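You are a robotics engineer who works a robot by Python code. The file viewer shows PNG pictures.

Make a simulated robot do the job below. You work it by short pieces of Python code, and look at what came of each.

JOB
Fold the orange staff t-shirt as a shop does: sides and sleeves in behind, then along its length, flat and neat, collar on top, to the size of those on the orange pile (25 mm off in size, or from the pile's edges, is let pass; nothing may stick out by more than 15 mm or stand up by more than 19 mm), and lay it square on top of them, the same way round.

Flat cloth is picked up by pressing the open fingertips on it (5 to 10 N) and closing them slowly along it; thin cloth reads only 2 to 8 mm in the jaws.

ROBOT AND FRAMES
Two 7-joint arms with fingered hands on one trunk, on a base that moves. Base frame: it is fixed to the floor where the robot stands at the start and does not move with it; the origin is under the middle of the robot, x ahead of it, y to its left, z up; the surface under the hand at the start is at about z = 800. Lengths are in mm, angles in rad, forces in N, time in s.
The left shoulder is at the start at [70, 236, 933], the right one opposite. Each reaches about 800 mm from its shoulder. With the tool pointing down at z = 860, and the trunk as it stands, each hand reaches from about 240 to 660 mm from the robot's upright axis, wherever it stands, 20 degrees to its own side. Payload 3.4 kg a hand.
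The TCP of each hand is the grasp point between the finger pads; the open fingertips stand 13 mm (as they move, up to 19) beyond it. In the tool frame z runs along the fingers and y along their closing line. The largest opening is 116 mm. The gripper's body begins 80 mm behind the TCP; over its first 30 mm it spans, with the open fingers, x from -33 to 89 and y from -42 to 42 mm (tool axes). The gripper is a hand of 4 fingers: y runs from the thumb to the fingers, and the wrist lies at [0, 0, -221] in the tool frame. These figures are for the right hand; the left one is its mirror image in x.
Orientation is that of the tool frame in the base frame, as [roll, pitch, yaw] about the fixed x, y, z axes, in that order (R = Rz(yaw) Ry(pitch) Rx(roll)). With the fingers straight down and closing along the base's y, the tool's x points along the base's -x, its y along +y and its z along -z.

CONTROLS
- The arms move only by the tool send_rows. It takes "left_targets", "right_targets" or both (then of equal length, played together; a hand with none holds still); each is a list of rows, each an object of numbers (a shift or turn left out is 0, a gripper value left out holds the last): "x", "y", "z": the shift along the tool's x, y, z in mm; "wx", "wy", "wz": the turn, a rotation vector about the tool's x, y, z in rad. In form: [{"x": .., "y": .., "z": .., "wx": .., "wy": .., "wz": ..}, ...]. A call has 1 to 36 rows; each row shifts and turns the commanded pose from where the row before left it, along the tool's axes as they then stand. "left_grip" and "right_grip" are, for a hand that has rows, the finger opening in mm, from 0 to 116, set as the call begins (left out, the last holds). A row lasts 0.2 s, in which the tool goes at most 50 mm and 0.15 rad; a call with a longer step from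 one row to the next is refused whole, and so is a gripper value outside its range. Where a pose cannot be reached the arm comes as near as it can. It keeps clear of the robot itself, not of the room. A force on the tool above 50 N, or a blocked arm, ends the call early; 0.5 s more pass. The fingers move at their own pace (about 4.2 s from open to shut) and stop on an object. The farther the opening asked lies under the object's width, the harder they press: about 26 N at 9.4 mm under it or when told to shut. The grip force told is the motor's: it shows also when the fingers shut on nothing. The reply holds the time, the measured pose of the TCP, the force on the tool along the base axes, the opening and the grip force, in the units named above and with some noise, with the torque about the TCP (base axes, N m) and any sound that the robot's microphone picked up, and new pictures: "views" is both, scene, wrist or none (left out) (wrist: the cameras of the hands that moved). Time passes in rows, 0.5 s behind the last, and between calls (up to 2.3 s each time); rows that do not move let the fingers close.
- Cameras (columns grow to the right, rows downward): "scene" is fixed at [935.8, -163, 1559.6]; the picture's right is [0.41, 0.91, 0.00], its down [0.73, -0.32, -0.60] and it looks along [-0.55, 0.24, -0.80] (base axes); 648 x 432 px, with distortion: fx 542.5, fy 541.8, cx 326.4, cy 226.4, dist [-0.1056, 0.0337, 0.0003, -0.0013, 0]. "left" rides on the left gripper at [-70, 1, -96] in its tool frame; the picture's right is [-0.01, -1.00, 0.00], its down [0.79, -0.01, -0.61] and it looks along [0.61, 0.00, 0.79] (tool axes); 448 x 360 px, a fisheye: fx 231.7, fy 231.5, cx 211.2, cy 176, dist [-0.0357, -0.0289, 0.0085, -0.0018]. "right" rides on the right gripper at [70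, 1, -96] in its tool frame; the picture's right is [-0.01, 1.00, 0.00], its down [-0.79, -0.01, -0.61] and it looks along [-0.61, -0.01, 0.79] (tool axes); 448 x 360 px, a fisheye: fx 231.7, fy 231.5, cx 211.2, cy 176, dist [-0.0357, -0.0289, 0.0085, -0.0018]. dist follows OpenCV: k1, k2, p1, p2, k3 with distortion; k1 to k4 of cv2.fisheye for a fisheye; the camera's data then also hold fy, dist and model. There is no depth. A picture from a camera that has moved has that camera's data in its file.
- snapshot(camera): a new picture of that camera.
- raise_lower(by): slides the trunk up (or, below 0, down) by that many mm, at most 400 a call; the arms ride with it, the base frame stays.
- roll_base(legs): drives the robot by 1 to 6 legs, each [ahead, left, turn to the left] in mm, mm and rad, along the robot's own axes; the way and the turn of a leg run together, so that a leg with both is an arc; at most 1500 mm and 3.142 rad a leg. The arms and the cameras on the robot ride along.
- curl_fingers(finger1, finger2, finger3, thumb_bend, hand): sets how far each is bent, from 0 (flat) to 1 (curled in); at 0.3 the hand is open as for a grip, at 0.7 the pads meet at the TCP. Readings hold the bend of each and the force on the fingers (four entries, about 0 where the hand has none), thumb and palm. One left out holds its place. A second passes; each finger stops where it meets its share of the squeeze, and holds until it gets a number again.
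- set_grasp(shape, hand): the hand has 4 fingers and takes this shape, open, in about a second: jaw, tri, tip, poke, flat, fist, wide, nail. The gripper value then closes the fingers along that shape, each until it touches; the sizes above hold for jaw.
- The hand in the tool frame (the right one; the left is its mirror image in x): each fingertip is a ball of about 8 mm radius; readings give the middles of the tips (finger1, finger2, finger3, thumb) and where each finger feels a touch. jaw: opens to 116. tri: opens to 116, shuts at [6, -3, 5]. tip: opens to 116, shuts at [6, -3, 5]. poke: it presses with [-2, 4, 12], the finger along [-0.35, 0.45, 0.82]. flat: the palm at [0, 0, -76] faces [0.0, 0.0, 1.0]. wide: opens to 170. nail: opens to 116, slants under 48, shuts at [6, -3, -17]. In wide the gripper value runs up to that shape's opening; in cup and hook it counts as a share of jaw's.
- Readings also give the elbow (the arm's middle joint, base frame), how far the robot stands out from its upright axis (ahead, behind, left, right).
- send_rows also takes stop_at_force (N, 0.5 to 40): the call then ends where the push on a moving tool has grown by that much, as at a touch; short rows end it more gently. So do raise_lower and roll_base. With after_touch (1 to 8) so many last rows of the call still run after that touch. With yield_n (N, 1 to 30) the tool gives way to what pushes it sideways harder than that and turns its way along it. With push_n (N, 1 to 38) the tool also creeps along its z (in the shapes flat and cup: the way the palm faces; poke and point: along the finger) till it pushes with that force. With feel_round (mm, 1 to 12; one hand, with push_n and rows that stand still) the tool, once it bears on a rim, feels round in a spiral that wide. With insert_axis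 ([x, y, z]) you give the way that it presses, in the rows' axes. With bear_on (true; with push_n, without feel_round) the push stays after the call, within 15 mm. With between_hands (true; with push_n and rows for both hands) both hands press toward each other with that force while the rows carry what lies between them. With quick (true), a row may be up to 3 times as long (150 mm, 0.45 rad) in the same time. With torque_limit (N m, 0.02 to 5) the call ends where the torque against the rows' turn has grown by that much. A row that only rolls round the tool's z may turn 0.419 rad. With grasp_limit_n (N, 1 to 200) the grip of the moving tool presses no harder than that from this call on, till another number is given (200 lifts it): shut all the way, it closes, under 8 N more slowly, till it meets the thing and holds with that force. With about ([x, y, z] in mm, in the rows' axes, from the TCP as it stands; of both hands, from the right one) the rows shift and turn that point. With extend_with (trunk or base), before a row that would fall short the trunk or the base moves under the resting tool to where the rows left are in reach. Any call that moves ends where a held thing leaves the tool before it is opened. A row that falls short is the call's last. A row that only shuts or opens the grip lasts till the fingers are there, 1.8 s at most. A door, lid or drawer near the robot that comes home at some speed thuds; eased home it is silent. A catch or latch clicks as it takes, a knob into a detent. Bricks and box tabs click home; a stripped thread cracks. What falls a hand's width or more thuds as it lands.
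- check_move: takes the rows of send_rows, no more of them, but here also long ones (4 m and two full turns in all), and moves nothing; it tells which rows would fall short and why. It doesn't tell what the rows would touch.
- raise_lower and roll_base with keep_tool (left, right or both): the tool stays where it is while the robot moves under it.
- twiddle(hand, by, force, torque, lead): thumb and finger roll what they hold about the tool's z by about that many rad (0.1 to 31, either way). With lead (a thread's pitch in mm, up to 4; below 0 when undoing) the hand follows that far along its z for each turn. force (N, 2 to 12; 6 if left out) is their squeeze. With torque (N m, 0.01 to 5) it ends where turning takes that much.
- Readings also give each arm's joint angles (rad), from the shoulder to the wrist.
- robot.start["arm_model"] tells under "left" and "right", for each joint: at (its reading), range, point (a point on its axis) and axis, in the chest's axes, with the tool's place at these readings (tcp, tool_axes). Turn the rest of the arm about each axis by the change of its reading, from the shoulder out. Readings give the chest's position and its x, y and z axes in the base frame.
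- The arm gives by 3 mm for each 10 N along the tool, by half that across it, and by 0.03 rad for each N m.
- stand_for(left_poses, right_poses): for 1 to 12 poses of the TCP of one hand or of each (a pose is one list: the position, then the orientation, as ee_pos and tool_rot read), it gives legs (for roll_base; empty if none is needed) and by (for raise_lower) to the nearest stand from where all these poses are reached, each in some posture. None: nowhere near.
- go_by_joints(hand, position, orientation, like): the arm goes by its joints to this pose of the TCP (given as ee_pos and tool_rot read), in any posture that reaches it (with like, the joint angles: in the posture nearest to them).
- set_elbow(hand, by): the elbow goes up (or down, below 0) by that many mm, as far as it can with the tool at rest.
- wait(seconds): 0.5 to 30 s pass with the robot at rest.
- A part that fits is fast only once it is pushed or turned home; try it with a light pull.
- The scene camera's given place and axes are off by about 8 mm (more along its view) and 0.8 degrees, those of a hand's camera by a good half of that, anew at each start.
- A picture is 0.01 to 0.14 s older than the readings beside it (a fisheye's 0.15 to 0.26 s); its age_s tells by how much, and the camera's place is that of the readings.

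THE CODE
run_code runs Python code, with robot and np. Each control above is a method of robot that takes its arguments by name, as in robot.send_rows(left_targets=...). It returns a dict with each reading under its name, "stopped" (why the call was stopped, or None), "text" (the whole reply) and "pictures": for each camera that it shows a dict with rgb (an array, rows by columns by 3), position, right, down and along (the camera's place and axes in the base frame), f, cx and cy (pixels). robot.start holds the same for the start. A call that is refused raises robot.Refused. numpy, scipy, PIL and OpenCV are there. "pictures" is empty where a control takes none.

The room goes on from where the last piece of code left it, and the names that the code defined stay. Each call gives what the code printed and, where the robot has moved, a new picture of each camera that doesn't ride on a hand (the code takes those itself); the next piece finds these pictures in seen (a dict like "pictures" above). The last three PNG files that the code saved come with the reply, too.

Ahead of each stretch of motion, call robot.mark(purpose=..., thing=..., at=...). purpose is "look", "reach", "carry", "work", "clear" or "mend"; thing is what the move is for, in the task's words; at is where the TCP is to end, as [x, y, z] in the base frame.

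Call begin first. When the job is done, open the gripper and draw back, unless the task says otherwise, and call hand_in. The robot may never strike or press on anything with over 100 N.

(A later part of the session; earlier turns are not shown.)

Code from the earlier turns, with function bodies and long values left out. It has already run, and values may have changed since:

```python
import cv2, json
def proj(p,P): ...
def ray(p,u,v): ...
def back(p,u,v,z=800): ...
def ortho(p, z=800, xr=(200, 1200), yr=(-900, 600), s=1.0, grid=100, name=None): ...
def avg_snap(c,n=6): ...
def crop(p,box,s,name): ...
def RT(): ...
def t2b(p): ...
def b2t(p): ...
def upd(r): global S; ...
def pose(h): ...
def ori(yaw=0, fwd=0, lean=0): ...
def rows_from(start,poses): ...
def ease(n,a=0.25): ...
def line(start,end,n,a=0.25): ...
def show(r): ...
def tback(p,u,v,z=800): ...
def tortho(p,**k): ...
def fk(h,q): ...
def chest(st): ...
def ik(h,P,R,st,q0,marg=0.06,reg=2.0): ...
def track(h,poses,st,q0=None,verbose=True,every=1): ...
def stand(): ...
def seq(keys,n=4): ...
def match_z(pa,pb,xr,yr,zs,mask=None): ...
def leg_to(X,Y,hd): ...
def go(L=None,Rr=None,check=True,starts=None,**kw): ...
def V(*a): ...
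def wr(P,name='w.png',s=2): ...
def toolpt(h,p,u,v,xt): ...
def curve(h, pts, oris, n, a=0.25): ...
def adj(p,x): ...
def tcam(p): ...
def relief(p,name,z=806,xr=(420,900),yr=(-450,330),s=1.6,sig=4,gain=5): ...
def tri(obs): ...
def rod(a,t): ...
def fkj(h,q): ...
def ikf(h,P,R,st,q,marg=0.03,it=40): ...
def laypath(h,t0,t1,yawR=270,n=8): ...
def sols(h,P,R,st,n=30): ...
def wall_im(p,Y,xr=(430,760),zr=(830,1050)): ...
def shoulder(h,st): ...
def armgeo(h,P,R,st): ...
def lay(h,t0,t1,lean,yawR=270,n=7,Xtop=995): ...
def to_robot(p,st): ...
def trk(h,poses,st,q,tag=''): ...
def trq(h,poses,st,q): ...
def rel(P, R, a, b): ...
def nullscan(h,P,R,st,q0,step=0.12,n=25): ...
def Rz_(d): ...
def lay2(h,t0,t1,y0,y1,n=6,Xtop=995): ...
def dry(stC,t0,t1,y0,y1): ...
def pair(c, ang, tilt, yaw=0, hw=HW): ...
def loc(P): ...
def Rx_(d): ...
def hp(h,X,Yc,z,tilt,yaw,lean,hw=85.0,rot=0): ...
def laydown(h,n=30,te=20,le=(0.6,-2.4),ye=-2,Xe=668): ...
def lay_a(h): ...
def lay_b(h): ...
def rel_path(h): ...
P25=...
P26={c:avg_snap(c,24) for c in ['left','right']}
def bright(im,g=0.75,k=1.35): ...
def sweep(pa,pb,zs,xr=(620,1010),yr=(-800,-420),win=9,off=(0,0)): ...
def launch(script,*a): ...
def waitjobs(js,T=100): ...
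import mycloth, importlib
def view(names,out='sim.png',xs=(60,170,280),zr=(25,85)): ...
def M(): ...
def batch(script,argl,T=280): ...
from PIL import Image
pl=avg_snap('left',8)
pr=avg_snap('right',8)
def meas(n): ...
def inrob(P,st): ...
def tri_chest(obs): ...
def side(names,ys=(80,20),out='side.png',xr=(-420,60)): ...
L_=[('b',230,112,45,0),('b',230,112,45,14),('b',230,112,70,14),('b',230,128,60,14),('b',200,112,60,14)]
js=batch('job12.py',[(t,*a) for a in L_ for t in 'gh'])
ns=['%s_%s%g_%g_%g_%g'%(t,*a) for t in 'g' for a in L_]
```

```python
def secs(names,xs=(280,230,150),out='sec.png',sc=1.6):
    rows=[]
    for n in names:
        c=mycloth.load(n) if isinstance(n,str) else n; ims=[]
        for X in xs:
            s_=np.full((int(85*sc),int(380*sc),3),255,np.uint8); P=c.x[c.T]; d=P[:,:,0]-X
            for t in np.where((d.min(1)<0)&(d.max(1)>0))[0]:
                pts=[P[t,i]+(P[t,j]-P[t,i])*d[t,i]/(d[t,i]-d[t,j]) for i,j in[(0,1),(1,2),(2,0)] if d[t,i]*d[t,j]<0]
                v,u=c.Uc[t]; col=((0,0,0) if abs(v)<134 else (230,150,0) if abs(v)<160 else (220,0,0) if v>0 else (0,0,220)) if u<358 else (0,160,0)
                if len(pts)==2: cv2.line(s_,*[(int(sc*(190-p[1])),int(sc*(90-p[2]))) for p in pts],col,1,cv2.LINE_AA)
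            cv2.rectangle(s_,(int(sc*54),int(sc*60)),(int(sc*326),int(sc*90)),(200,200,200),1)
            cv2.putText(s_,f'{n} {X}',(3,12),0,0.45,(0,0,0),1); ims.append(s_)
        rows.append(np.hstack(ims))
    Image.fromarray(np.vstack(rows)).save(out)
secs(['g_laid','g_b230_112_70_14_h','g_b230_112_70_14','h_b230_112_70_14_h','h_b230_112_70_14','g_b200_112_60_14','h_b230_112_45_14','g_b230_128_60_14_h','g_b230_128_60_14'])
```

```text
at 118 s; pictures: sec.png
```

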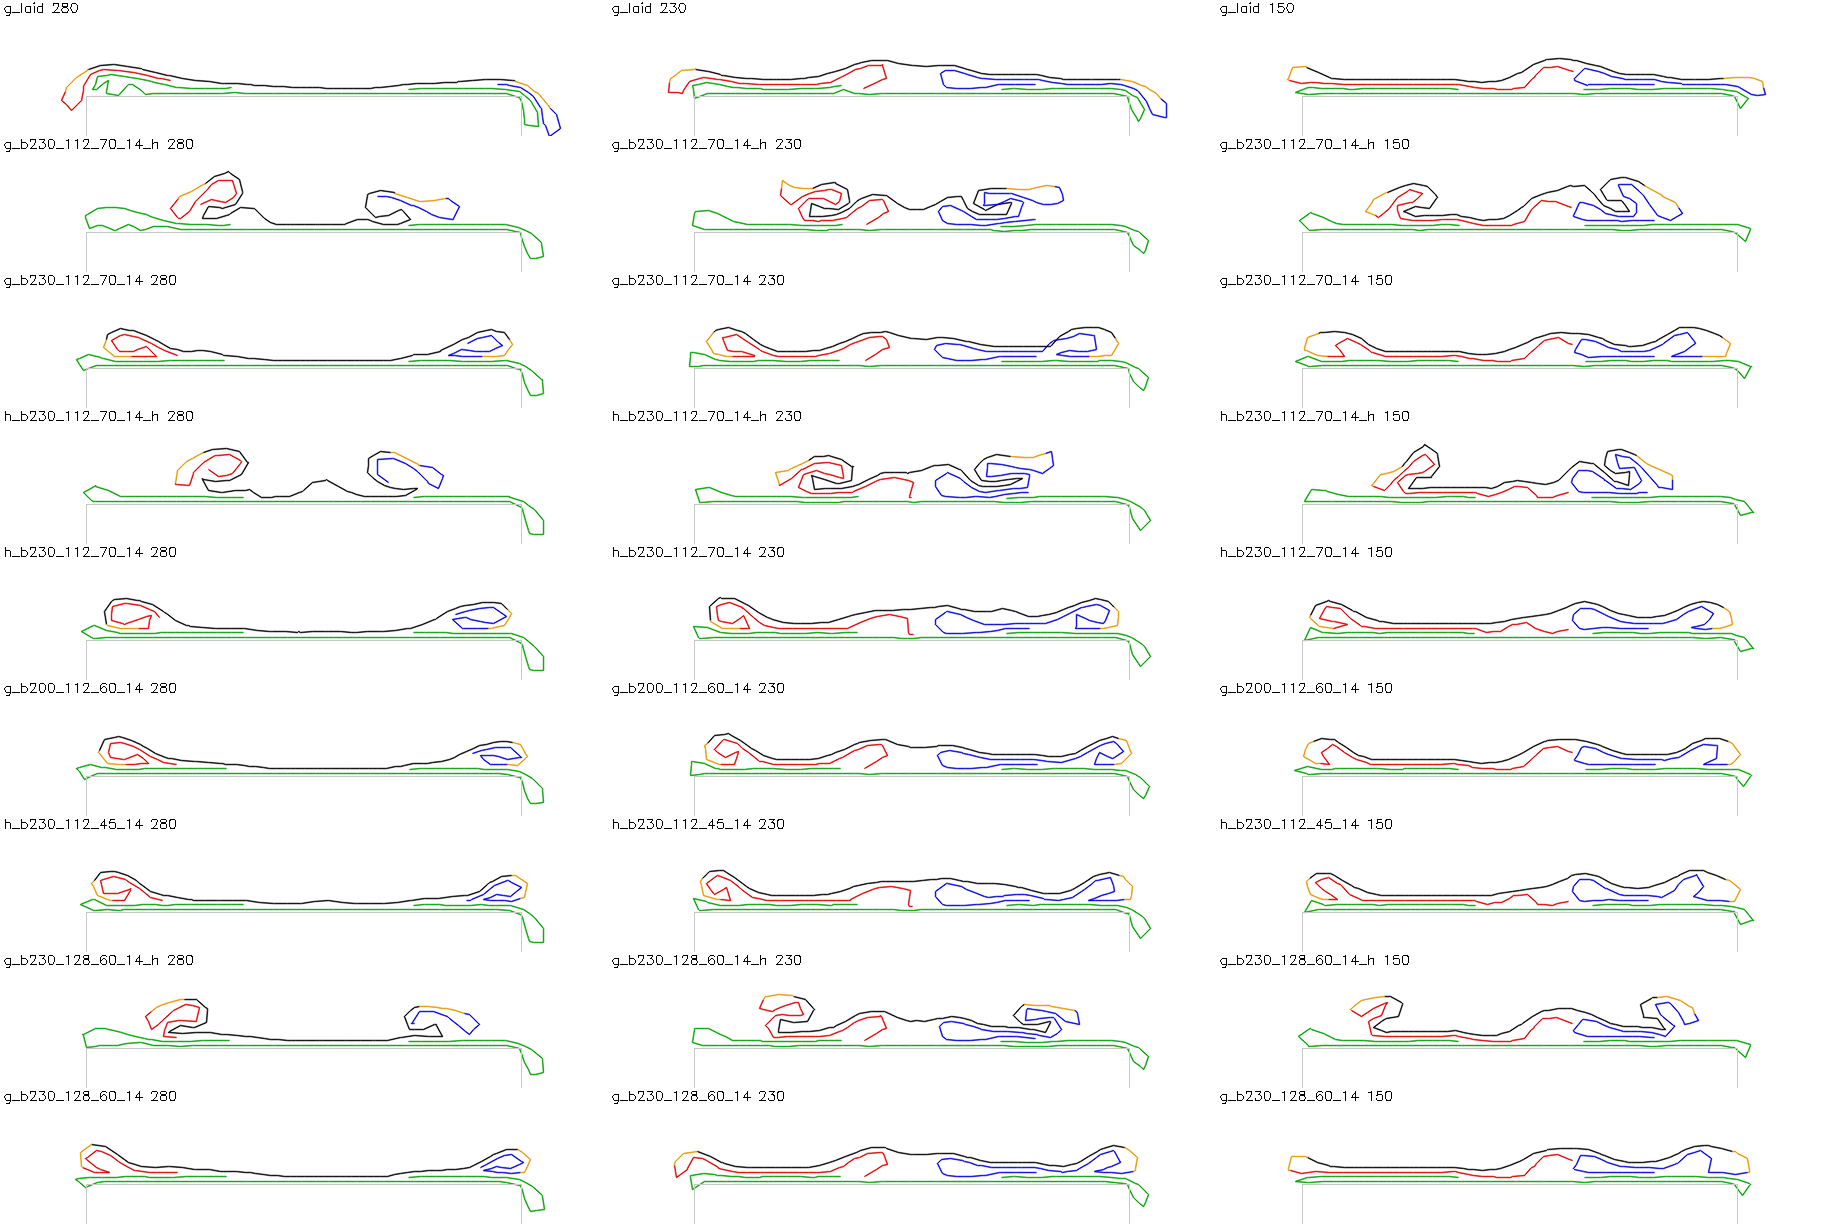

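```python
open('job13.py','w').write('''
import sys,time
from mycloth import *
tag,kind=sys.argv[1:3];X1,yi,yo,ye,zl,ze,back=map(float,sys.argv[3:10]);c=load(tag+'_laid');v,u=c.U.T;n='%s_%s'%(tag,kind)+'_'.join('%g'%a for a in(X1,yi,yo,ye,zl,ze,back))
c.cfr=np.zeros((c.N,3));idx=[];O=[];O1=[];SG=[]
for sg in(1,-1):
    lay=[(u<358)&(abs(v)<153),(u<358)&(sg*v>163)]
    if kind=='all': lay+=[(u>358)&(sg*v>146),(u>358)&(abs(v)<138)]
    for X in(X1-19,X1+19):
        for row,yy in((-1,yi),(1,yo)):
            for li,m in enumerate(lay):
                dd=np.where(m,np.hypot(c.x[:,0]-X,c.x[:,1]-sg*yy),1e9);k=dd.argmin()
                if dd[k]<9 and k not in idx:
                    idx.append(k);SG.append(sg);O.append(c.x[k].copy())
                    # squeezed between the tips
                    O1.append([c.x[k,0],sg*row*(len(lay)-li-0.5)*3.0,-row*(sg*c.x[k,1]-yy)])
idx=np.array(idx);O=np.array(O);O1=np.array(O1);SG=np.array(SG);yc=(yi+yo)/2;w=6*len(lay)+2
def G_(p): return O1+np.c_[0*SG,SG*p[0],0*SG+p[1]]
Ry=np.array([[0,1.,0],[1,0,0],[0,0,1]])
def setc(a,b):
    a=np.array(a,float);b=np.array(b,float)
    def caps(t):
        p=a+(b-a)*t;F=[fingers((X1,sg*p[0],p[1]),Ry,p[2]) for sg in(1,-1)];return np.vstack([f[0] for f in F]),np.vstack([f[1] for f in F])
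    c.caps=caps
z0=48
c.run(0.9,lambda t:(idx,O+(G_((yc,z0))-O)*np.array([t,t,t**3])))
K=[(0,(yc,z0)),(0.6,(yc-(yc-ye)*0.3,zl)),(0.7,(ye,zl)),(0.6,(ye,ze))]
for (T,b),(_,a) in zip(K[1:],K[:-1]):
    a=np.array(a,float);b=np.array(b,float);setc((*a,w),(*b,w));c.run(T,lambda t:(idx,G_(a+(b-a)*t)))
save(c,n+'_h')
setc((ye,ze,w),(ye+back,ze+6,50));c.run(1.0);setc((ye+back,ze+6,50),(ye+back,ze+50,50));c.run(0.5);c.caps=None
c.run(0.8);c.report(n);save(c,n)
''')
def nm13(t,a): return '%s_%s'%(t,a[0])+'_'.join('%g'%x for x in a[1:])
L_=[('top',235,85,132,85,70,58,20),('all',235,85,132,85,70,58,20),('top',235,85,132,70,80,60,30),('all',235,85,132,70,80,60,30)]
js=batch('job13.py',[(t,*a) for a in L_ for t in 'gh'])
waitjobs(js,285)
ns=[nm13('g',a) for a in L_]
secs([n+s for n in ns for s in('_h','')])
```

```text
b0.txt 0
g_top235_85_132_85_70_58_20 X -12.0 340.0 top edges [(136, -134), (156, -150), (162, -142), (164, -135)] hem 145.0 -152.0 h med/max 42.0 58.0
g_all235_85_132_85_70_58_20 X -6.0 347.0 top edges [(135, -138), (148, -152), (147, -146), (149, -140)] hem 139.0 -139.0 h med/max 45.0 64.0
g_top235_85_132_70_80_60_30 X -11.0 342.0 top edges [(136, -134), (157, -146), (162, -136), (166, -121)] hem 145.0 -152.0 h med/max 42.0 58.0
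g_all235_85_132_70_80_60_30 X -2.0 348.0 top edges [(133, -141), (148, -153), (155, -151), (155, -151)] hem 140.0 -140.0 h med/max 44.0 57.0

b1.txt 0
h_top235_85_132_85_70_58_20 X -10.0 339.0 top edges [(128, -135), (139, -135), (132, -120), (124, -123)] hem 138.0 -153.0 h med/max 48.0 70.0
h_all235_85_132_85_70_58_20 X -6.0 353.0 top edges [(133, -136), (142, -148), (134, -140), (126, -134)] hem 137.0 -139.0 h med/max 49.0 67.0
h_top235_85_132_70_80_60_30 X -11.0 348.0 top edges [(131, -136), (132, -136), (125, -121), (120, -113)] hem 138.0 -153.0 h med/max 47.0 67.0
h_all235_85_132_70_80_60_30 X -2.0 345.0 top edges [(135, -136), (143, -147), (135, -136), (126, -126)] hem 138.0 -140.0 h med/max 50.0 71.0
at 118 s; pictures: sec.png
```

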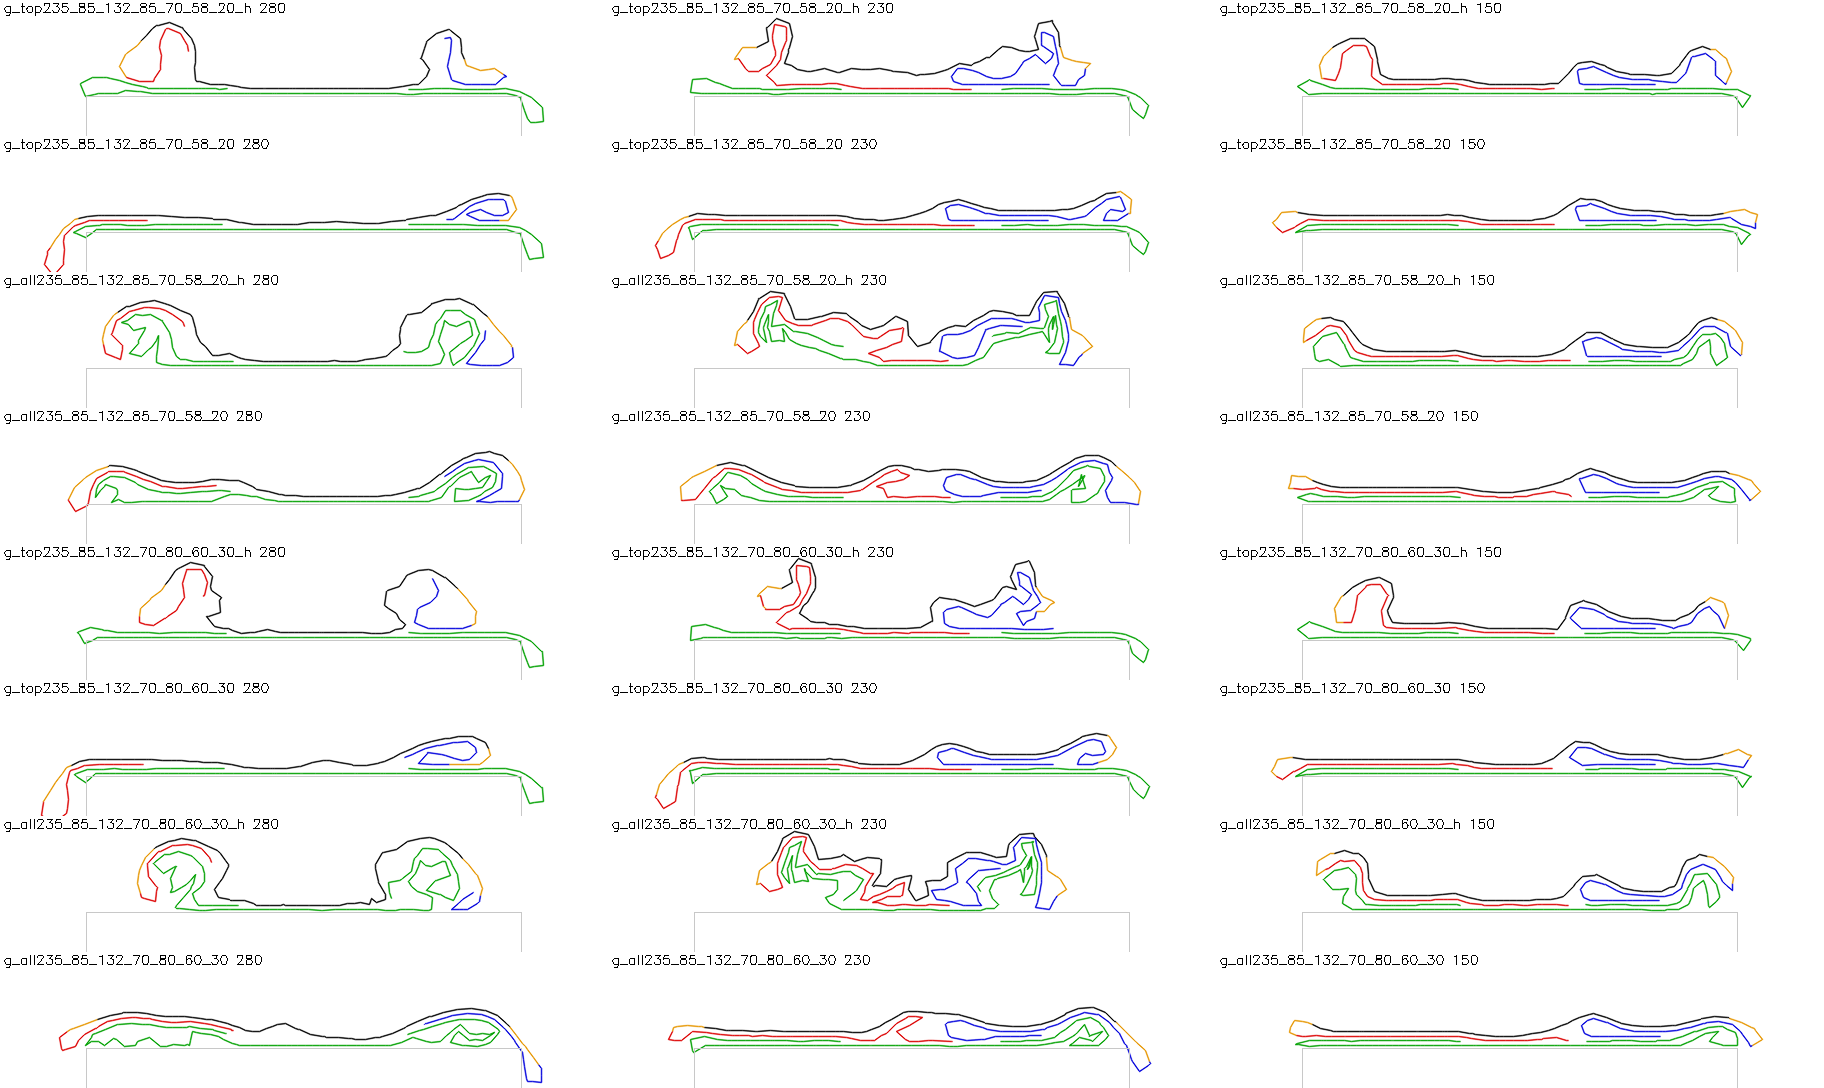

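```python
for nme,p in [('pl',pl),('pr',pr),('26r',P26['right']),('25l',P25['left']),('25r',P25['right'])]: print(nme,tcam(p)['position'].round())
zs=np.arange(826,886,1.5)
def hshow(Z,C,thr=0.25):
    g=np.clip((Z-835)/45,0,1); im=cv2.applyColorMap((g*255).astype(np.uint8),cv2.COLORMAP_TURBO)[...,::-1].copy(); im[C<thr]=0
    im=cv2.resize(im,None,fx=1.5,fy=1.5,interpolation=cv2.INTER_NEAREST)
    for x in range(650,1001,50): cv2.putText(im,str(x),(2,int((1010-x)*1.5)),0,0.4,(255,255,255),1)
    for y in range(-450,-800,-50): cv2.putText(im,str(y),(int((-420-y)*1.5)-15,12),0,0.4,(255,255,255),1)
    return im
ims=[hshow(*sweep(a,b,zs,win=10)) for a,b in[(P26['right'],pl),(pr,P26['right']),(pr,pl)]]
bar=cv2.applyColorMap(np.tile(np.linspace(255,0,ims[0].shape[0]).astype(np.uint8)[:,None],(1,40)),cv2.COLORMAP_TURBO)[...,::-1].copy()
for z in range(835,881,5): cv2.putText(bar,str(z),(2,min(580,int((880-z)/45*585)+10)),0,0.4,(0,0,0),1)
Image.fromarray(np.hstack(ims+[bar])).save('a.png')
Image.fromarray(bright(P26['right']['rgb'].astype(float))).resize((1344,1080),Image.BICUBIC).save('b.png')
view(['g_laid','h_laid','g_dir130_128_58','h_dir130_128_58','g_dir127_121_80','g_dir128_122_65'])
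```

```text
pl [ 811. -279. 1179.]
pr [ 842. -635. 1058.]
26r [ 746. -465. 1170.]
25l [ 624. -448.  957.]
25r [ 628. -614.  952.]
at 118 s; pictures: a.png, b.png, sim.png
```

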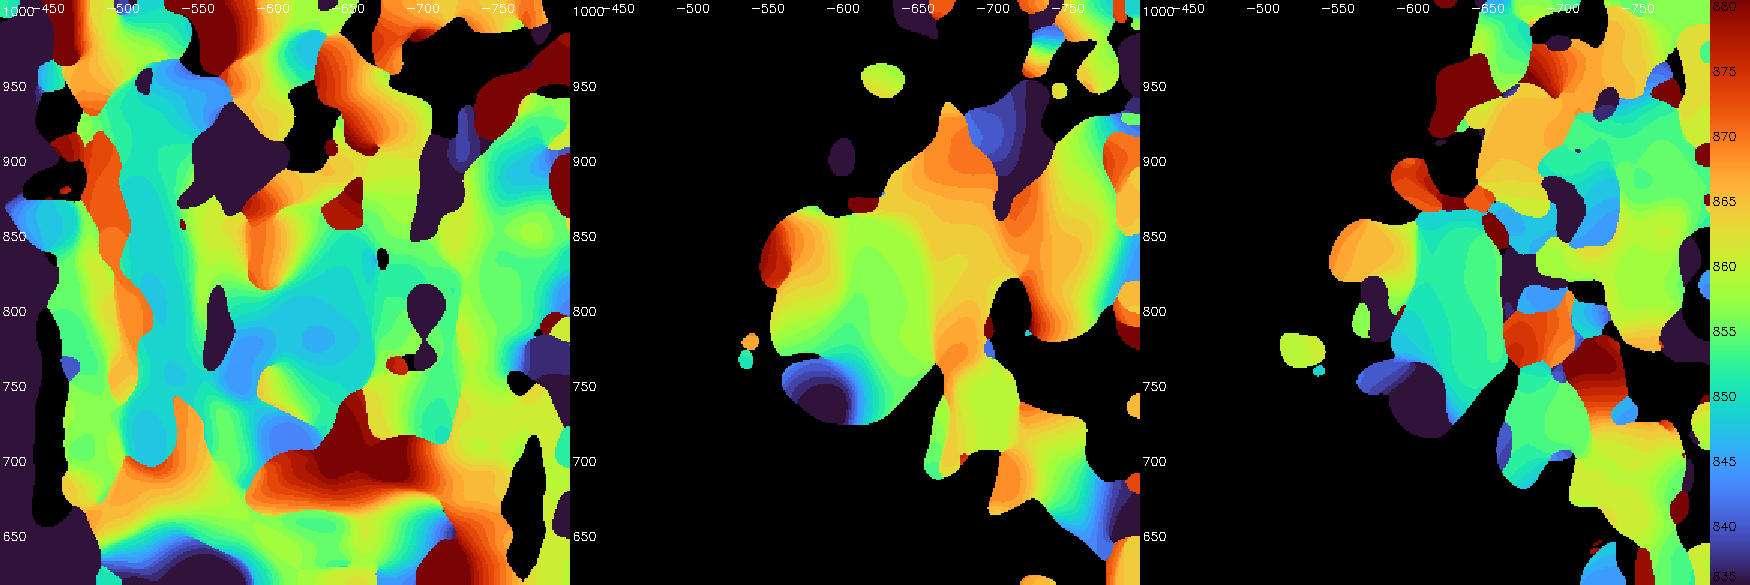

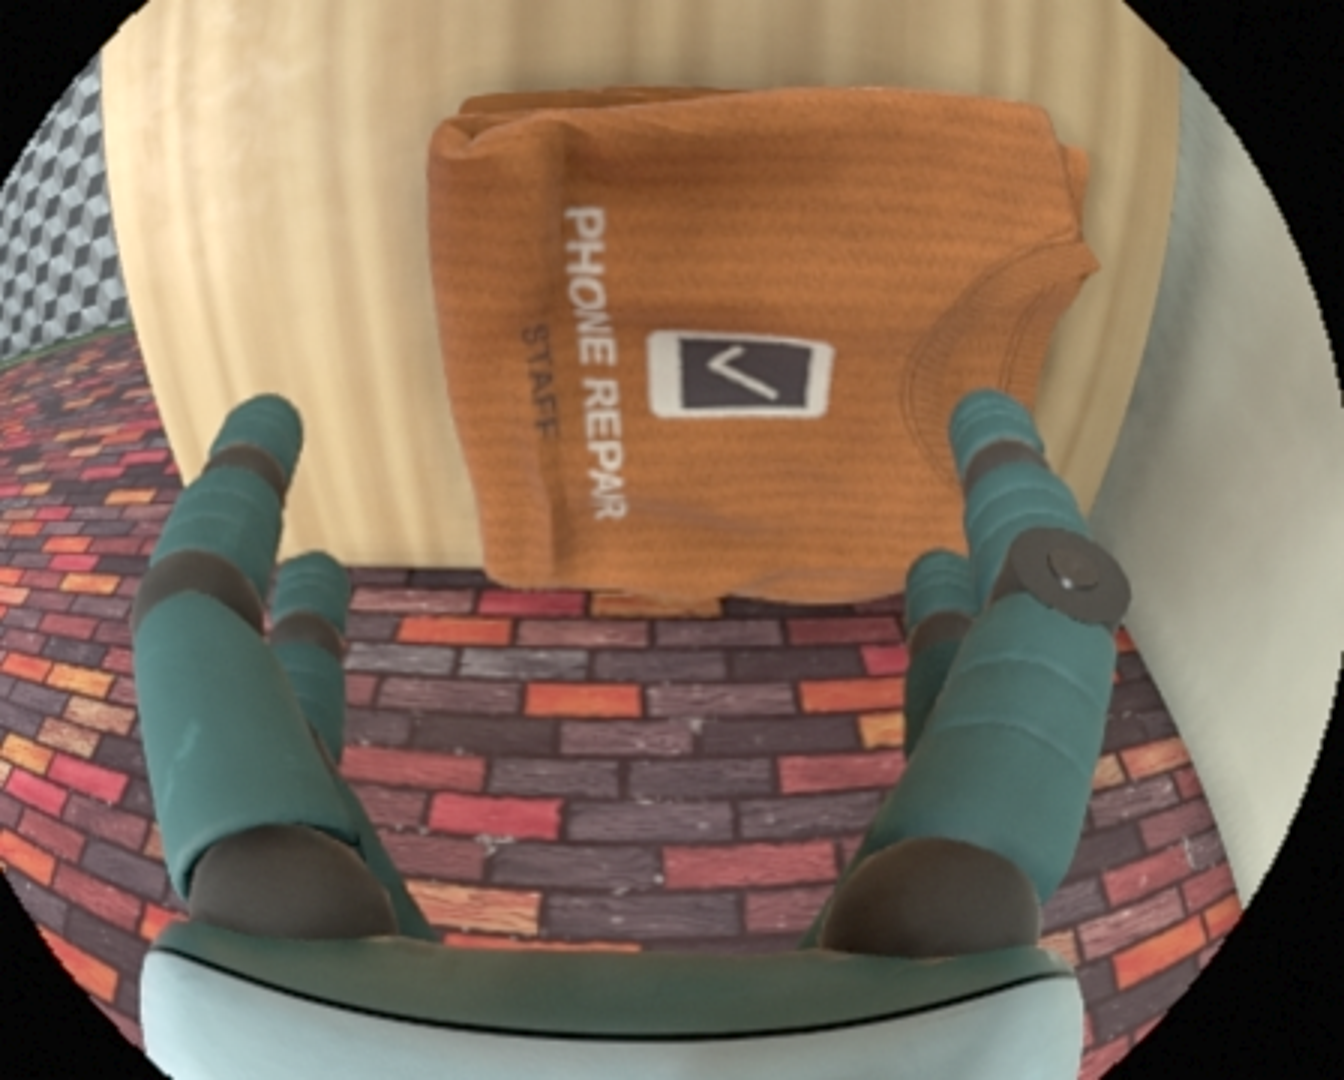

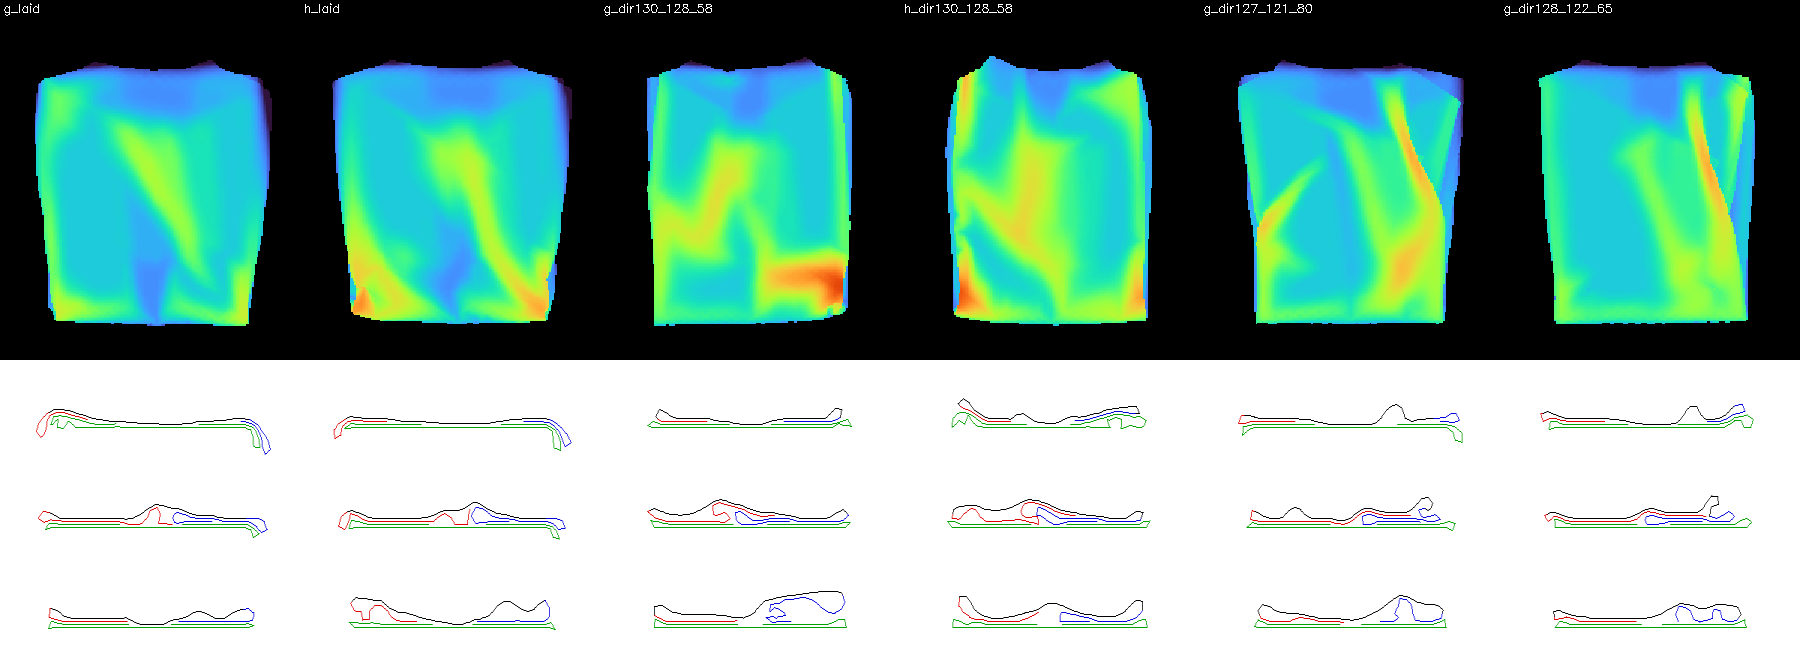

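```python
open('job14.py','w').write('''
import sys,time
from mycloth import *
tag=sys.argv[1];gy,ug,tl,zr,dx=map(float,sys.argv[2:7]);n='%s_E'%tag+'_'.join(sys.argv[2:7])
pn=tag+'_pk2'
def grip(c,P,rx,ry):
    P=np.array(P,float);idx=np.where((abs(c.x[:,0]-P[0])<rx)&(abs(c.x[:,1]-P[1])<ry))[0]
    h=Hand.__new__(Hand);h.P=P;h.idx=idx;h.o=c.x[idx]-P;h.sg=np.zeros(len(idx));h.trav=0;return h
if not os.path.exists(pn+'.pk'):
    ell,st,kc,t,mu={'g':(11.5,2,.15,3,.55),'h':(11,2.5,.6,3,.55),'k':(12,1,.3,3,.7)}[tag]
    c=Cloth(ell=ell,h=10,t=t,dt=5e-4,mu=mu);c.stiff(st);c.kc=kc
    taper(c,134,134,down=True);c.run(0.8);gs=[grip(c,(-328,y,6),9,24) for y in(72,-72)]
    path(c,gs,[(0,(-328,6,0,0,0,0)),(1.3,(-170,190,0,-60,0,0)),(1.5,(120,200,0,-120,0,0)),(1.5,(306,36,0,-150,0,0))]);c.run(1.0);c.report('packet');save(c,pn)
c=load(pn);v,u=c.U.T;c.cfr=np.zeros((c.N,3));X=358-ug
hs=[]
for y in(gy,-gy):
    idx=np.where((abs(c.x[:,0]-X)<6.5)&(abs(abs(c.x[:,1]-y)-19)<6.5))[0];h=grip(c,(X,y,8),1,1);h.idx=idx;h.o=c.x[idx]-h.P;h.sg=np.zeros(len(idx));hs.append(h)
def setc(a,b):
    a=np.array(a,float);b=np.array(b,float)
    def caps(t):
        p=a+(b-a)*(0.5*t+0.5*smooth(t));F=[fingers((p[0],y,p[1]),Rt(p[2]-90),p[3]) for y in(gy,-gy)];return np.vstack([f[0] for f in F]),np.vstack([f[1] for f in F])
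    c.caps=caps
def held(K):
    for (T,b),(_,a) in zip(K[1:],K[:-1]):
        setc((a[0],a[1],a[3],16),(b[0],b[1],b[3],16));move(c,hs,T,a,b)
path(c,hs,[(0,(X,8,0,0,0,0)),(0.6,(X-5,60,0,25,0,0))])
an=90-tl
held([(0,(X-5,60,0,25,0,0)),(0.6,(X-30,130,0,50,0,0)),(1.4,(60,300,0,an,0,0)),(0.6,(25,360,0,an,0,0)),(1.2,(25,360,0,an,0,0))])
c.box=(np.array([-330+6,-130,-50]),np.array([10-6,130,24]));E=10-X+14+(zr-45)*.55
held([(0,(25,360,0,an,0,0)),(0.5,(5,X+12,0,an,0,0)),(2.0,(E+75,zr+75,0,an,0,0)),(0.8,(E,zr,0,an,0,0))]);save(c,n+'_h')
setc((E,zr,an,16),(E-dx,zr+8,an,50));c.run(1.2);setc((E-dx,zr+8,an,50),(E-dx-10,zr+90,an,50));c.run(0.8);c.caps=None
c.run(0.7);c.x[:,0]=10-c.x[:,0];c.box=None
c.report(n);save(c,n)
''')
L_=[(80,66,12,58,25),(70,74,12,58,25)]
js=batch('job14.py',[(t,*a) for t,a in [('g',L_[0]),('h',L_[0]),('k',L_[0]),('h',L_[1]),('g',L_[1])]])
waitjobs(js,288)
```

```text
b0.txt None
packet X -5.0 358.0 top edges [(135, -135), (134, -135), (134, -135), (135, -135)] hem 134.0 -134.0 h med/max 14.0 25.0
g_E80_66_12_58_25 X -19.0 312.0 top edges [(139, -138), (145, -142), (139, -139), (134, -138)] hem 138.0 -136.0 h med/max 44.0 62.0
packet X -5.0 358.0 top edges [(135, -135), (135, -136), (135, -135), (135, -135)] hem 133.0 -135.0 h med/max 15.0 28.0
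k_E80_66_12_58_25 X -18.0 314.0 top edges [(139, -137), (139, -137), (136, -136), (135, -136)] hem 137.0 -137.0 h med/max 47.0 68.0

b1.txt 0
packet X -4.0 358.0 top edges [(135, -135), (135, -135), (134, -135), (135, -135)] hem 134.0 -136.0 h med/max 15.0 35.0
h_E80_66_12_58_25 X -20.0 342.0 top edges [(139, -138), (141, -145), (138, -140), (138, -136)] hem 137.0 -138.0 h med/max 45.0 59.0
h_E70_74_12_58_25 X -15.0 314.0 top edges [(139, -139), (139, -138), (138, -137), (136, -135)] hem 137.0 -138.0 h med/max 45.0 64.0
at 118 s; pictures: none, as the robot has not moved
```

```python
waitjobs(js,100)
ns=['g_E80_66_12_58_25','h_E80_66_12_58_25','k_E80_66_12_58_25','g_E70_74_12_58_25','h_E70_74_12_58_25']
view(ns); side([ns[0]+'_h']+ns,ys=(80,30))
for n in ns: meas(n)
```

```text
b0.txt 0
packet X -5.0 358.0 top edges [(135, -135), (134, -135), (134, -135), (135, -135)] hem 134.0 -134.0 h med/max 14.0 25.0
g_E80_66_12_58_25 X -19.0 312.0 top edges [(139, -138), (145, -142), (139, -139), (134, -138)] hem 138.0 -136.0 h med/max 44.0 62.0
packet X -5.0 358.0 top edges [(135, -135), (135, -136), (135, -135), (135, -135)] hem 133.0 -135.0 h med/max 15.0 28.0
k_E80_66_12_58_25 X -18.0 314.0 top edges [(139, -137), (139, -137), (136, -136), (135, -136)] hem 137.0 -137.0 h med/max 47.0 68.0
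g_E70_74_12_58_25 X -19.0 313.0 top edges [(138, -139), (136, -138), (135, -136), (136, -136)] hem 137.0 -137.0 h med/max 44.0 63.0

b1.txt 0
packet X -4.0 358.0 top edges [(135, -135), (135, -135), (134, -135), (135, -135)] hem 134.0 -136.0 h med/max 15.0 35.0
h_E80_66_12_58_25 X -20.0 342.0 top edges [(139, -138), (141, -145), (138, -140), (138, -136)] hem 137.0 -138.0 h med/max 45.0 59.0
h_E70_74_12_58_25 X -15.0 314.0 top edges [(139, -139), (139, -138), (138, -137), (136, -135)] hem 137.0 -138.0 h med/max 45.0 64.0

g_E80_66_12_58_25 W max 283 mean 278 L 331 out L/R 6/4 h med 44 p95 +6 max +17
h_E80_66_12_58_25 W max 283 mean 276 L 361 out L/R 2/4 h med 44 p95 +8 max +13
k_E80_66_12_58_25 W max 275 mean 273 L 331 out L/R 2/2 h med 46 p95 +7 max +21
g_E70_74_12_58_25 W max 274 mean 273 L 332 out L/R 2/0 h med 43 p95 +7 max +19
h_E70_74_12_58_25 W max 276 mean 275 L 329 out L/R 0/2 h med 44 p95 +12 max +19
at 118 s; pictures: sim.png, side.png
```

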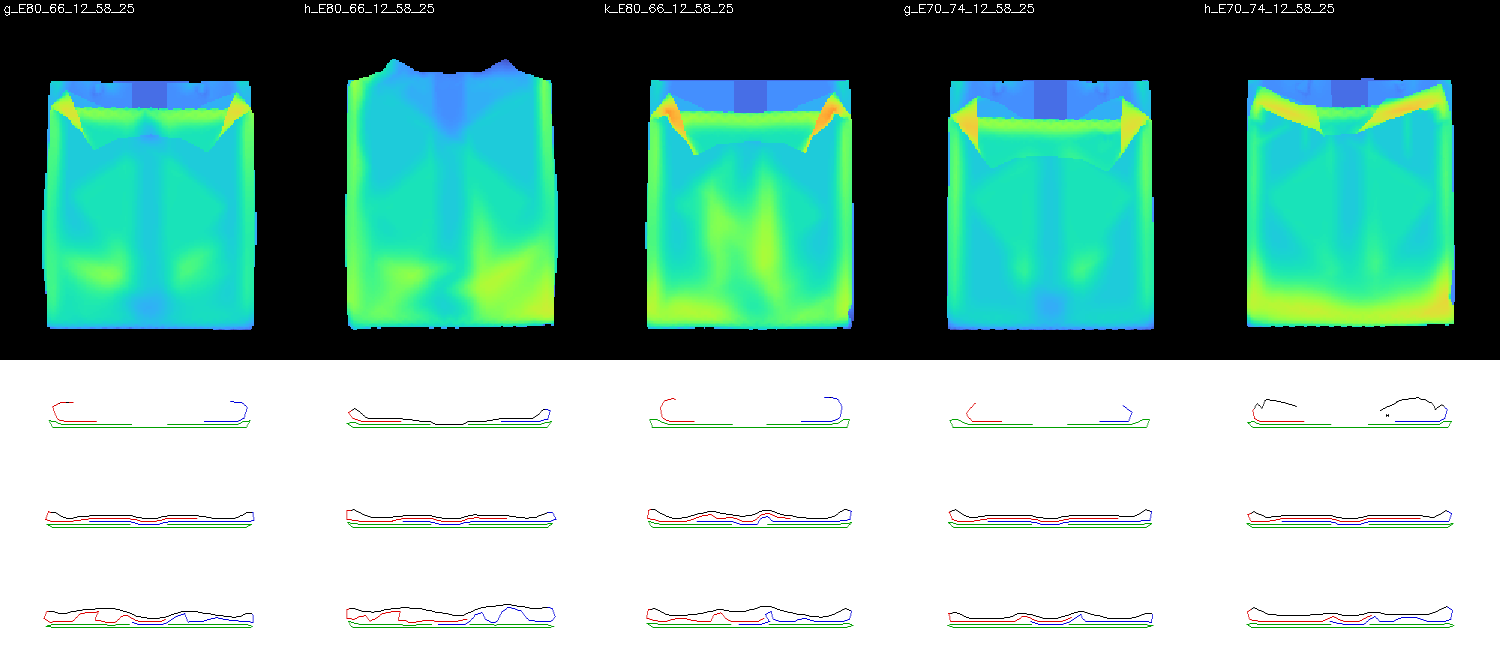

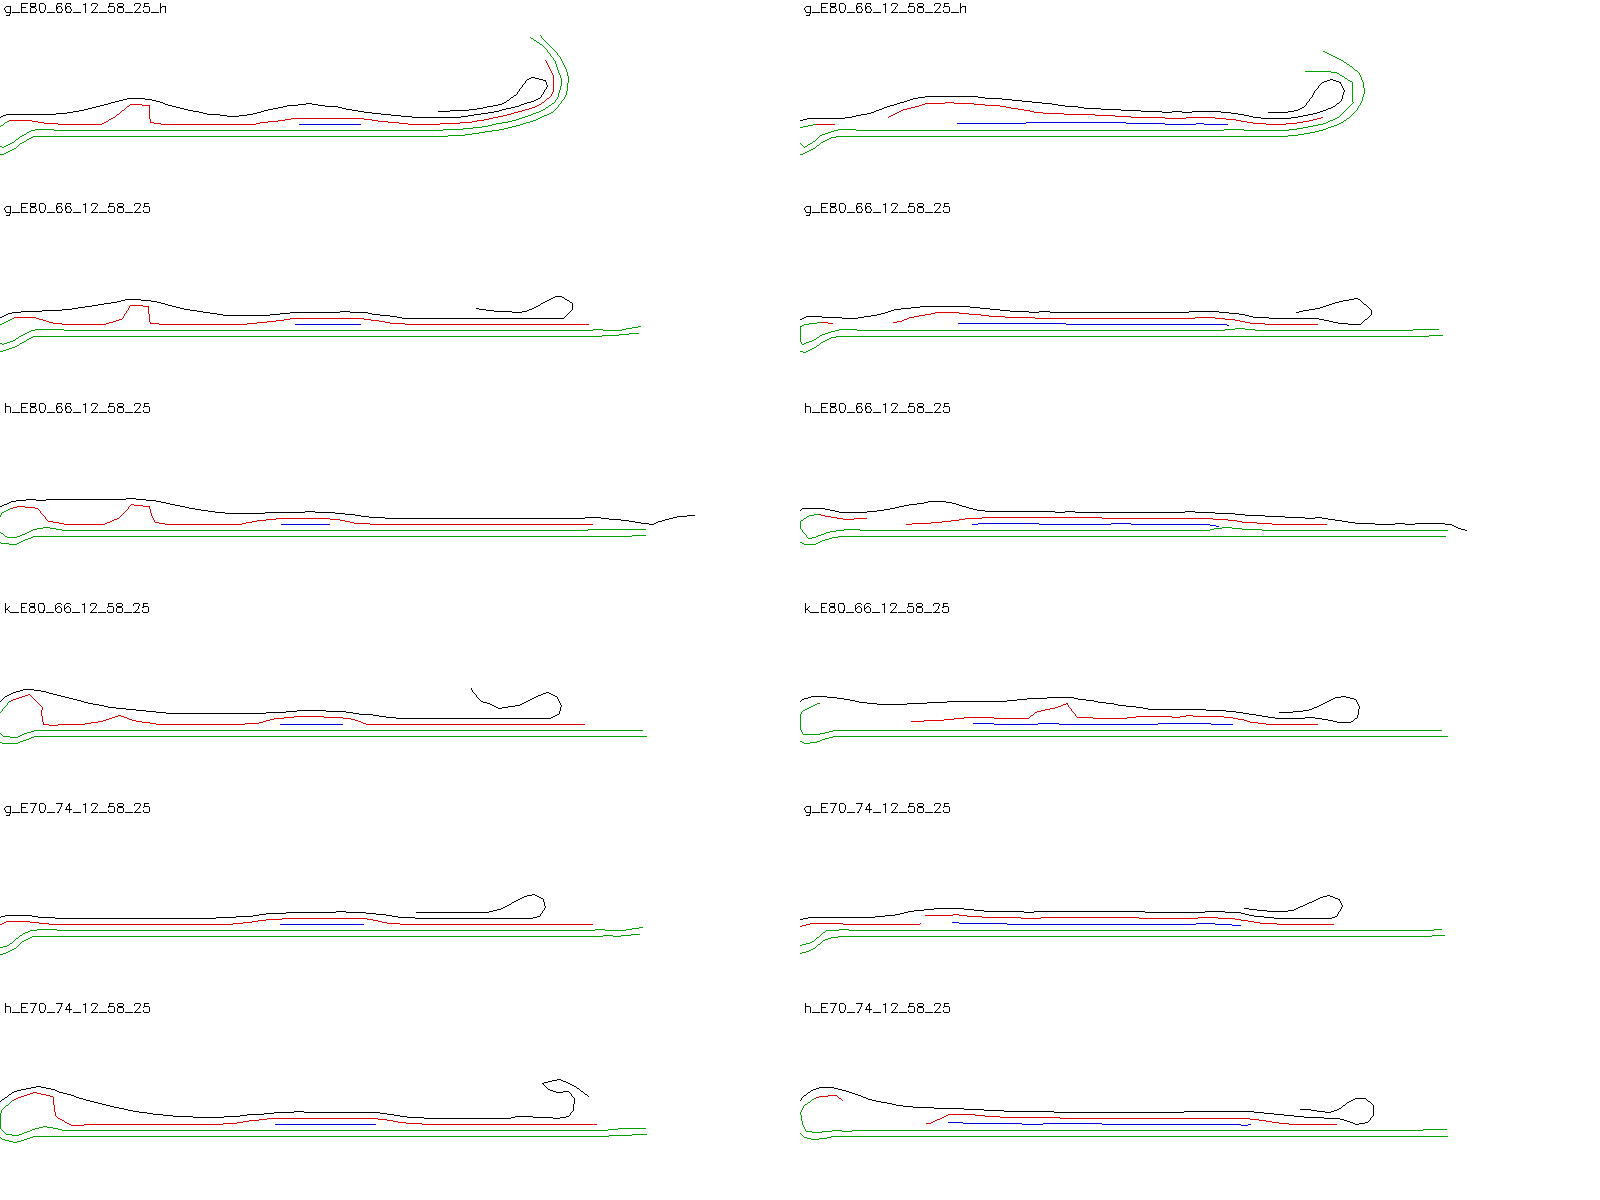

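```python
open('job15.py','w').write('''
import sys,time
from mycloth import *
tag=sys.argv[1];c=load(tag+'_laid');v,u=c.U.T;n=tag+'_open'
off=np.array([650.,-605,0]);c.x+=off;c.box=(c.box[0]+off,c.box[1]+off)
def G(idx): P=c.x[idx].mean(0);return idx,P,c.x[idx]-P
def near(X,Y,ms): return [np.where(m,np.hypot(c.x[:,0]-X,c.x[:,1]-Y),1e9).argmin() for m in ms]
gl=G(np.array(sum([near(X,-465,[(u<358)&(abs(v)<153),(u<358)&(v>163)]) for X in(895,933)],[])))
def R_(yaw,lean): return (Ro.from_euler('z',yaw,degrees=True)*Ro.from_euler('x',lean,degrees=True)).as_matrix()
def run(gs,K):
    for (T,b),(_,a) in zip(K[1:],K[:-1]):
        a=np.array(a,float);b=np.array(b,float)
        def f(t):
            p=a+(b-a)*(0.5*t+0.5*smooth(t));return np.concatenate([g[0] for g in gs]),np.vstack([q[:3]+g[2]@R_(q[3],q[4]).T for g,q in zip(gs,p)])
        c.run(T,f)
A=(640,-300,230,45,70)
run([gl],[(0,[(*gl[1],0,0)]),(0.8,[(880,-430,140,10,50)]),(1.4,[A]),(0.4,[A])]);save(c,n+'1')
gr=G(np.array(sum([near(X,-497,[(u>358)&(abs(v)<132),(u>358)&(v>146)]) for X in(912,950)],[])))
run([gl,gr],[(0,[A,(*gr[1],0,0)]),(1.2,[(680,-150,330,70,80),(920,-470,250,-45,40)]),(1.6,[(880,190,520,90,85),(880,-410,520,-90,85)]),(0.8,[(930,205,560,90,85),(930,-415,560,-90,85)])]);save(c,n+'2')
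run([gl,gr],[(0,[(930,205,560,90,85),(930,-415,560,-90,85)]),(2.6,[(520,205,90,90,60),(520,-415,90,-90,60)]),(0.7,[(440,205,22,90,30),(440,-415,22,-90,30)])]);c.run(0.8);save(c,n+'3')
''')
js=batch('job15.py',[('g',),('h',)]); waitjobs(js,280)
def render(c,eye=(-300,-100,900),at=(750,-200,150),W=600,H=450,f=620):
    e=np.array(eye,float); z=np.array(at)-e; z/=np.linalg.norm(z); x=np.cross(z,[0,0,1.]); x/=np.linalg.norm(x); y=np.cross(z,x)
    def pj(P): q=(np.asarray(P,float)-e)@np.array([x,y,z]).T; return np.stack([W/2+f*q[...,0]/q[...,2],H/2+f*q[...,1]/q[...,2]],-1),q[...,2]
    im=np.full((H,W,3),255,np.uint8)
    for poly,col in[([(397,313,0),(1097,313,0),(1097,-780,0),(397,-780,0)],(235,220,180)),([(650,-470,30),(976,-470,30),(976,-741,30),(650,-741,30)],(170,170,170))]:
        cv2.fillPoly(im,[pj(poly)[0].astype(np.int32)],col)
    P=c.x[c.T]; p,d=pj(P); nrm=np.cross(P[:,1]-P[:,0],P[:,2]-P[:,0]); nrm/=np.linalg.norm(nrm,axis=1)[:,None]
    U=c.U[c.T]; sgn=np.sign((U[:,1,0]-U[:,0,0])*(U[:,2,1]-U[:,0,1])-(U[:,1,1]-U[:,0,1])*(U[:,2,0]-U[:,0,0])); nrm*=sgn[:,None]
    for t in np.argsort(-d.mean(1)):
        fr=nrm[t]@(e-P[t,0])>0; v=c.Uc[t,0]; base=np.array((240,130,40) if fr else (90,140,230),float)
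        if abs(abs(v)-134)<4: base*=0.5
        cv2.fillConvexPoly(im,(p[t]*4).astype(np.int32),(base*(0.5+0.5*abs(nrm[t]@np.array([-.4,.45,.8])))).tolist(),shift=2)
    return im
Image.fromarray(np.vstack([np.hstack([render(mycloth.load(f'{t}_open{k}')) for k in(1,2,3)]) for t in 'gh'])).save('a.png')
```

```text
b0.txt 0

b1.txt 0
at 118 s; pictures: a.png
```

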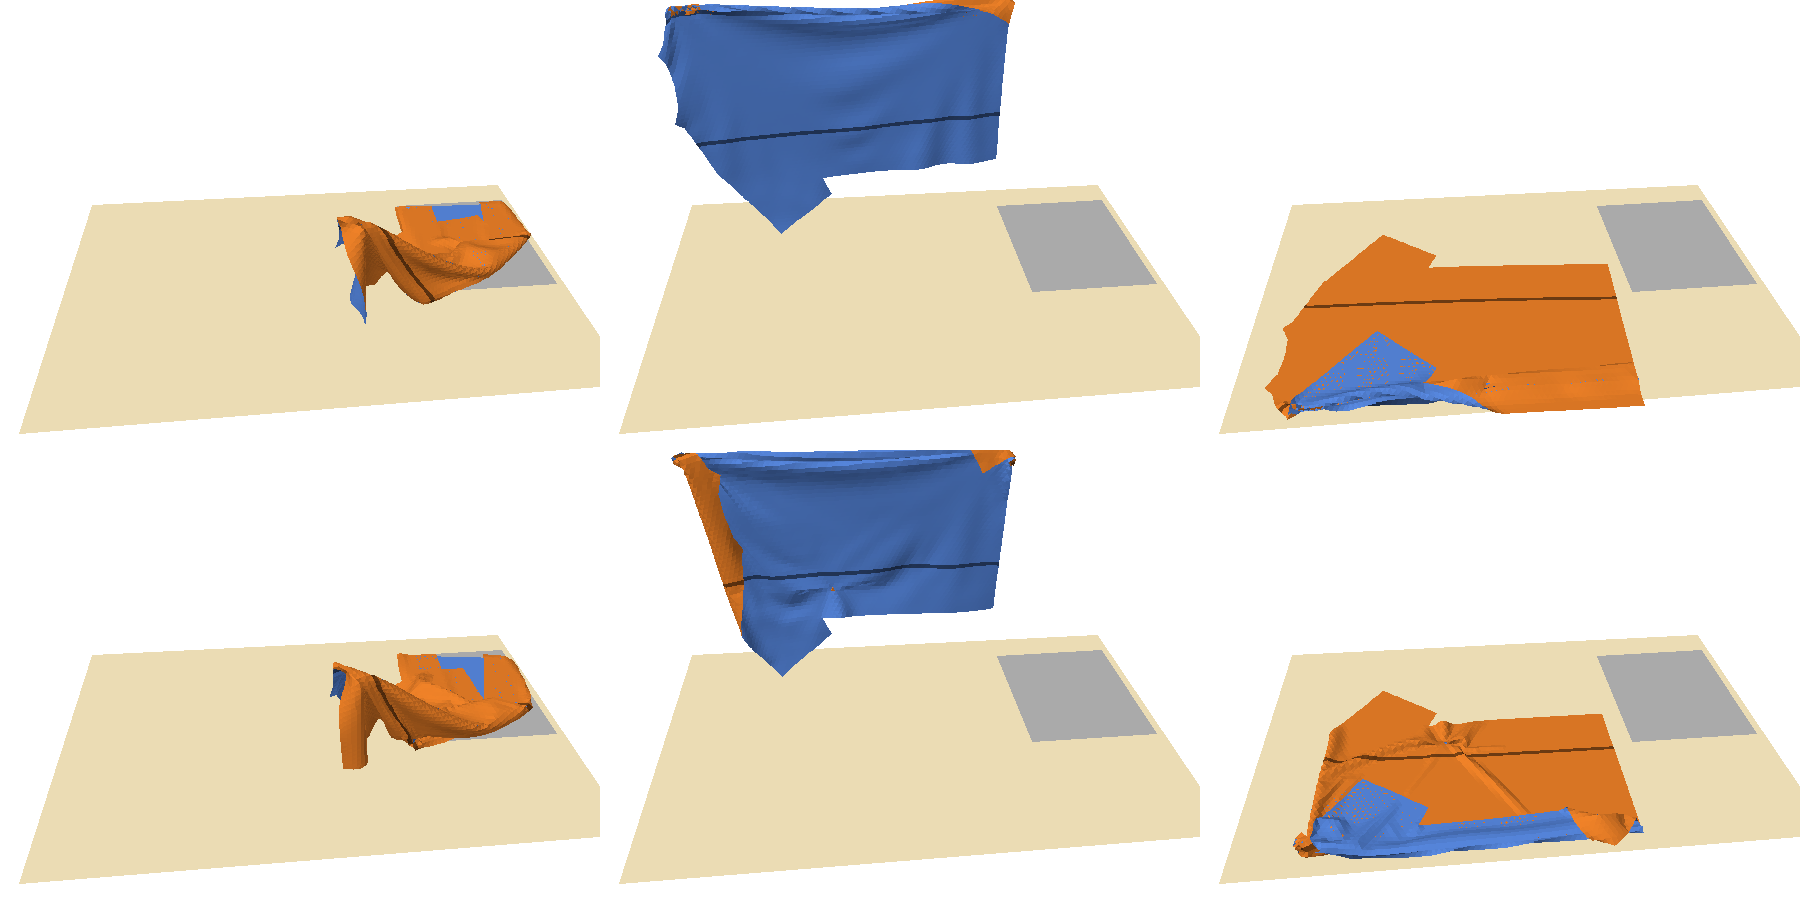

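```python
s=open('job15.py').read()
s=s[:s.index('A=(640')].replace("n=tag+'_open'","kind=sys.argv[2];n=tag+'_open'+kind")+'''
hem=lambda:G(np.array(sum([near(X,-497,[(u>358)&(abs(v)<132),(u>358)&(v>146)]) for X in(912,950)],[])))
if kind in 'ab':
    y1,y2,y3={'a':(-120,-220,-270),'b':(-60,-90,-90)}[kind]
    A=(630,-330,250,y1,70)
    run([gl],[(0,[(*gl[1],0,0)]),(0.8,[(850,-460,190,y1/3,50)]),(1.0,[(660,-440,300,y1*.8,70)]),(0.7,[A]),(0.3,[A])]);save(c,n+'1')
    gr=hem();E=[(930,205,560,y3,85),(930,-415,560,-90,85)]
    run([gl,gr],[(0,[A,(*gr[1],0,0)]),(1.2,[(560,-120,330,y2,80),(920,-470,250,-45,40)]),(1.6,[(880,190,520,y3,85),(880,-410,520,-90,85)]),(0.8,E)]);save(c,n+'2')
    run([gl,gr],[(0,E),(2.6,[(520,205,90,y3,60),(520,-415,90,-90,60)]),(0.7,[(440,205,22,y3,30),(440,-415,22,-90,30)])])
else:
    A=(770,-560,250,-30,70)
    run([gl],[(0,[(*gl[1],0,0)]),(1.4,[A]),(0.3,[A])]);save(c,n+'1')
    gr=hem();E=[(930,-340,560,-90,85),(930,280,560,90,85)]
    run([gl,gr],[(0,[A,(*gr[1],0,0)]),(1.2,[(770,-500,380,-60,80),(880,-200,300,45,50)]),(1.6,[(880,-335,520,-90,85),(880,270,520,90,85)]),(0.8,E)]);save(c,n+'2')
    run([gl,gr],[(0,E),(2.6,[(520,-340,90,-90,100),(520,280,90,90,100)]),(0.7,[(440,-340,25,-90,120),(440,280,25,90,120)])])
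c.run(0.8);save(c,n+'3')
'''
open('job16.py','w').write(s)
js=batch('job16.py',[(t,k) for k in 'abc' for t in 'gh']); waitjobs(js,290)
```

```text
b0.txt 0

b1.txt 0
at 118 s; pictures: none, as the robot has not moved
```

```python
waitjobs(js,200)
for t in 'gh':
    Image.fromarray(np.vstack([np.hstack([render(mycloth.load(f'{t}_open{kd}{k}'),eye=(-200,-100,1000),at=(750,-200,200),H=420,f=560) for k in(1,2,3)]) for kd in 'abc'])).save(t+'.png')
```

```text
b0.txt 0

b1.txt 0
at 118 s; pictures: g.png, h.png
```

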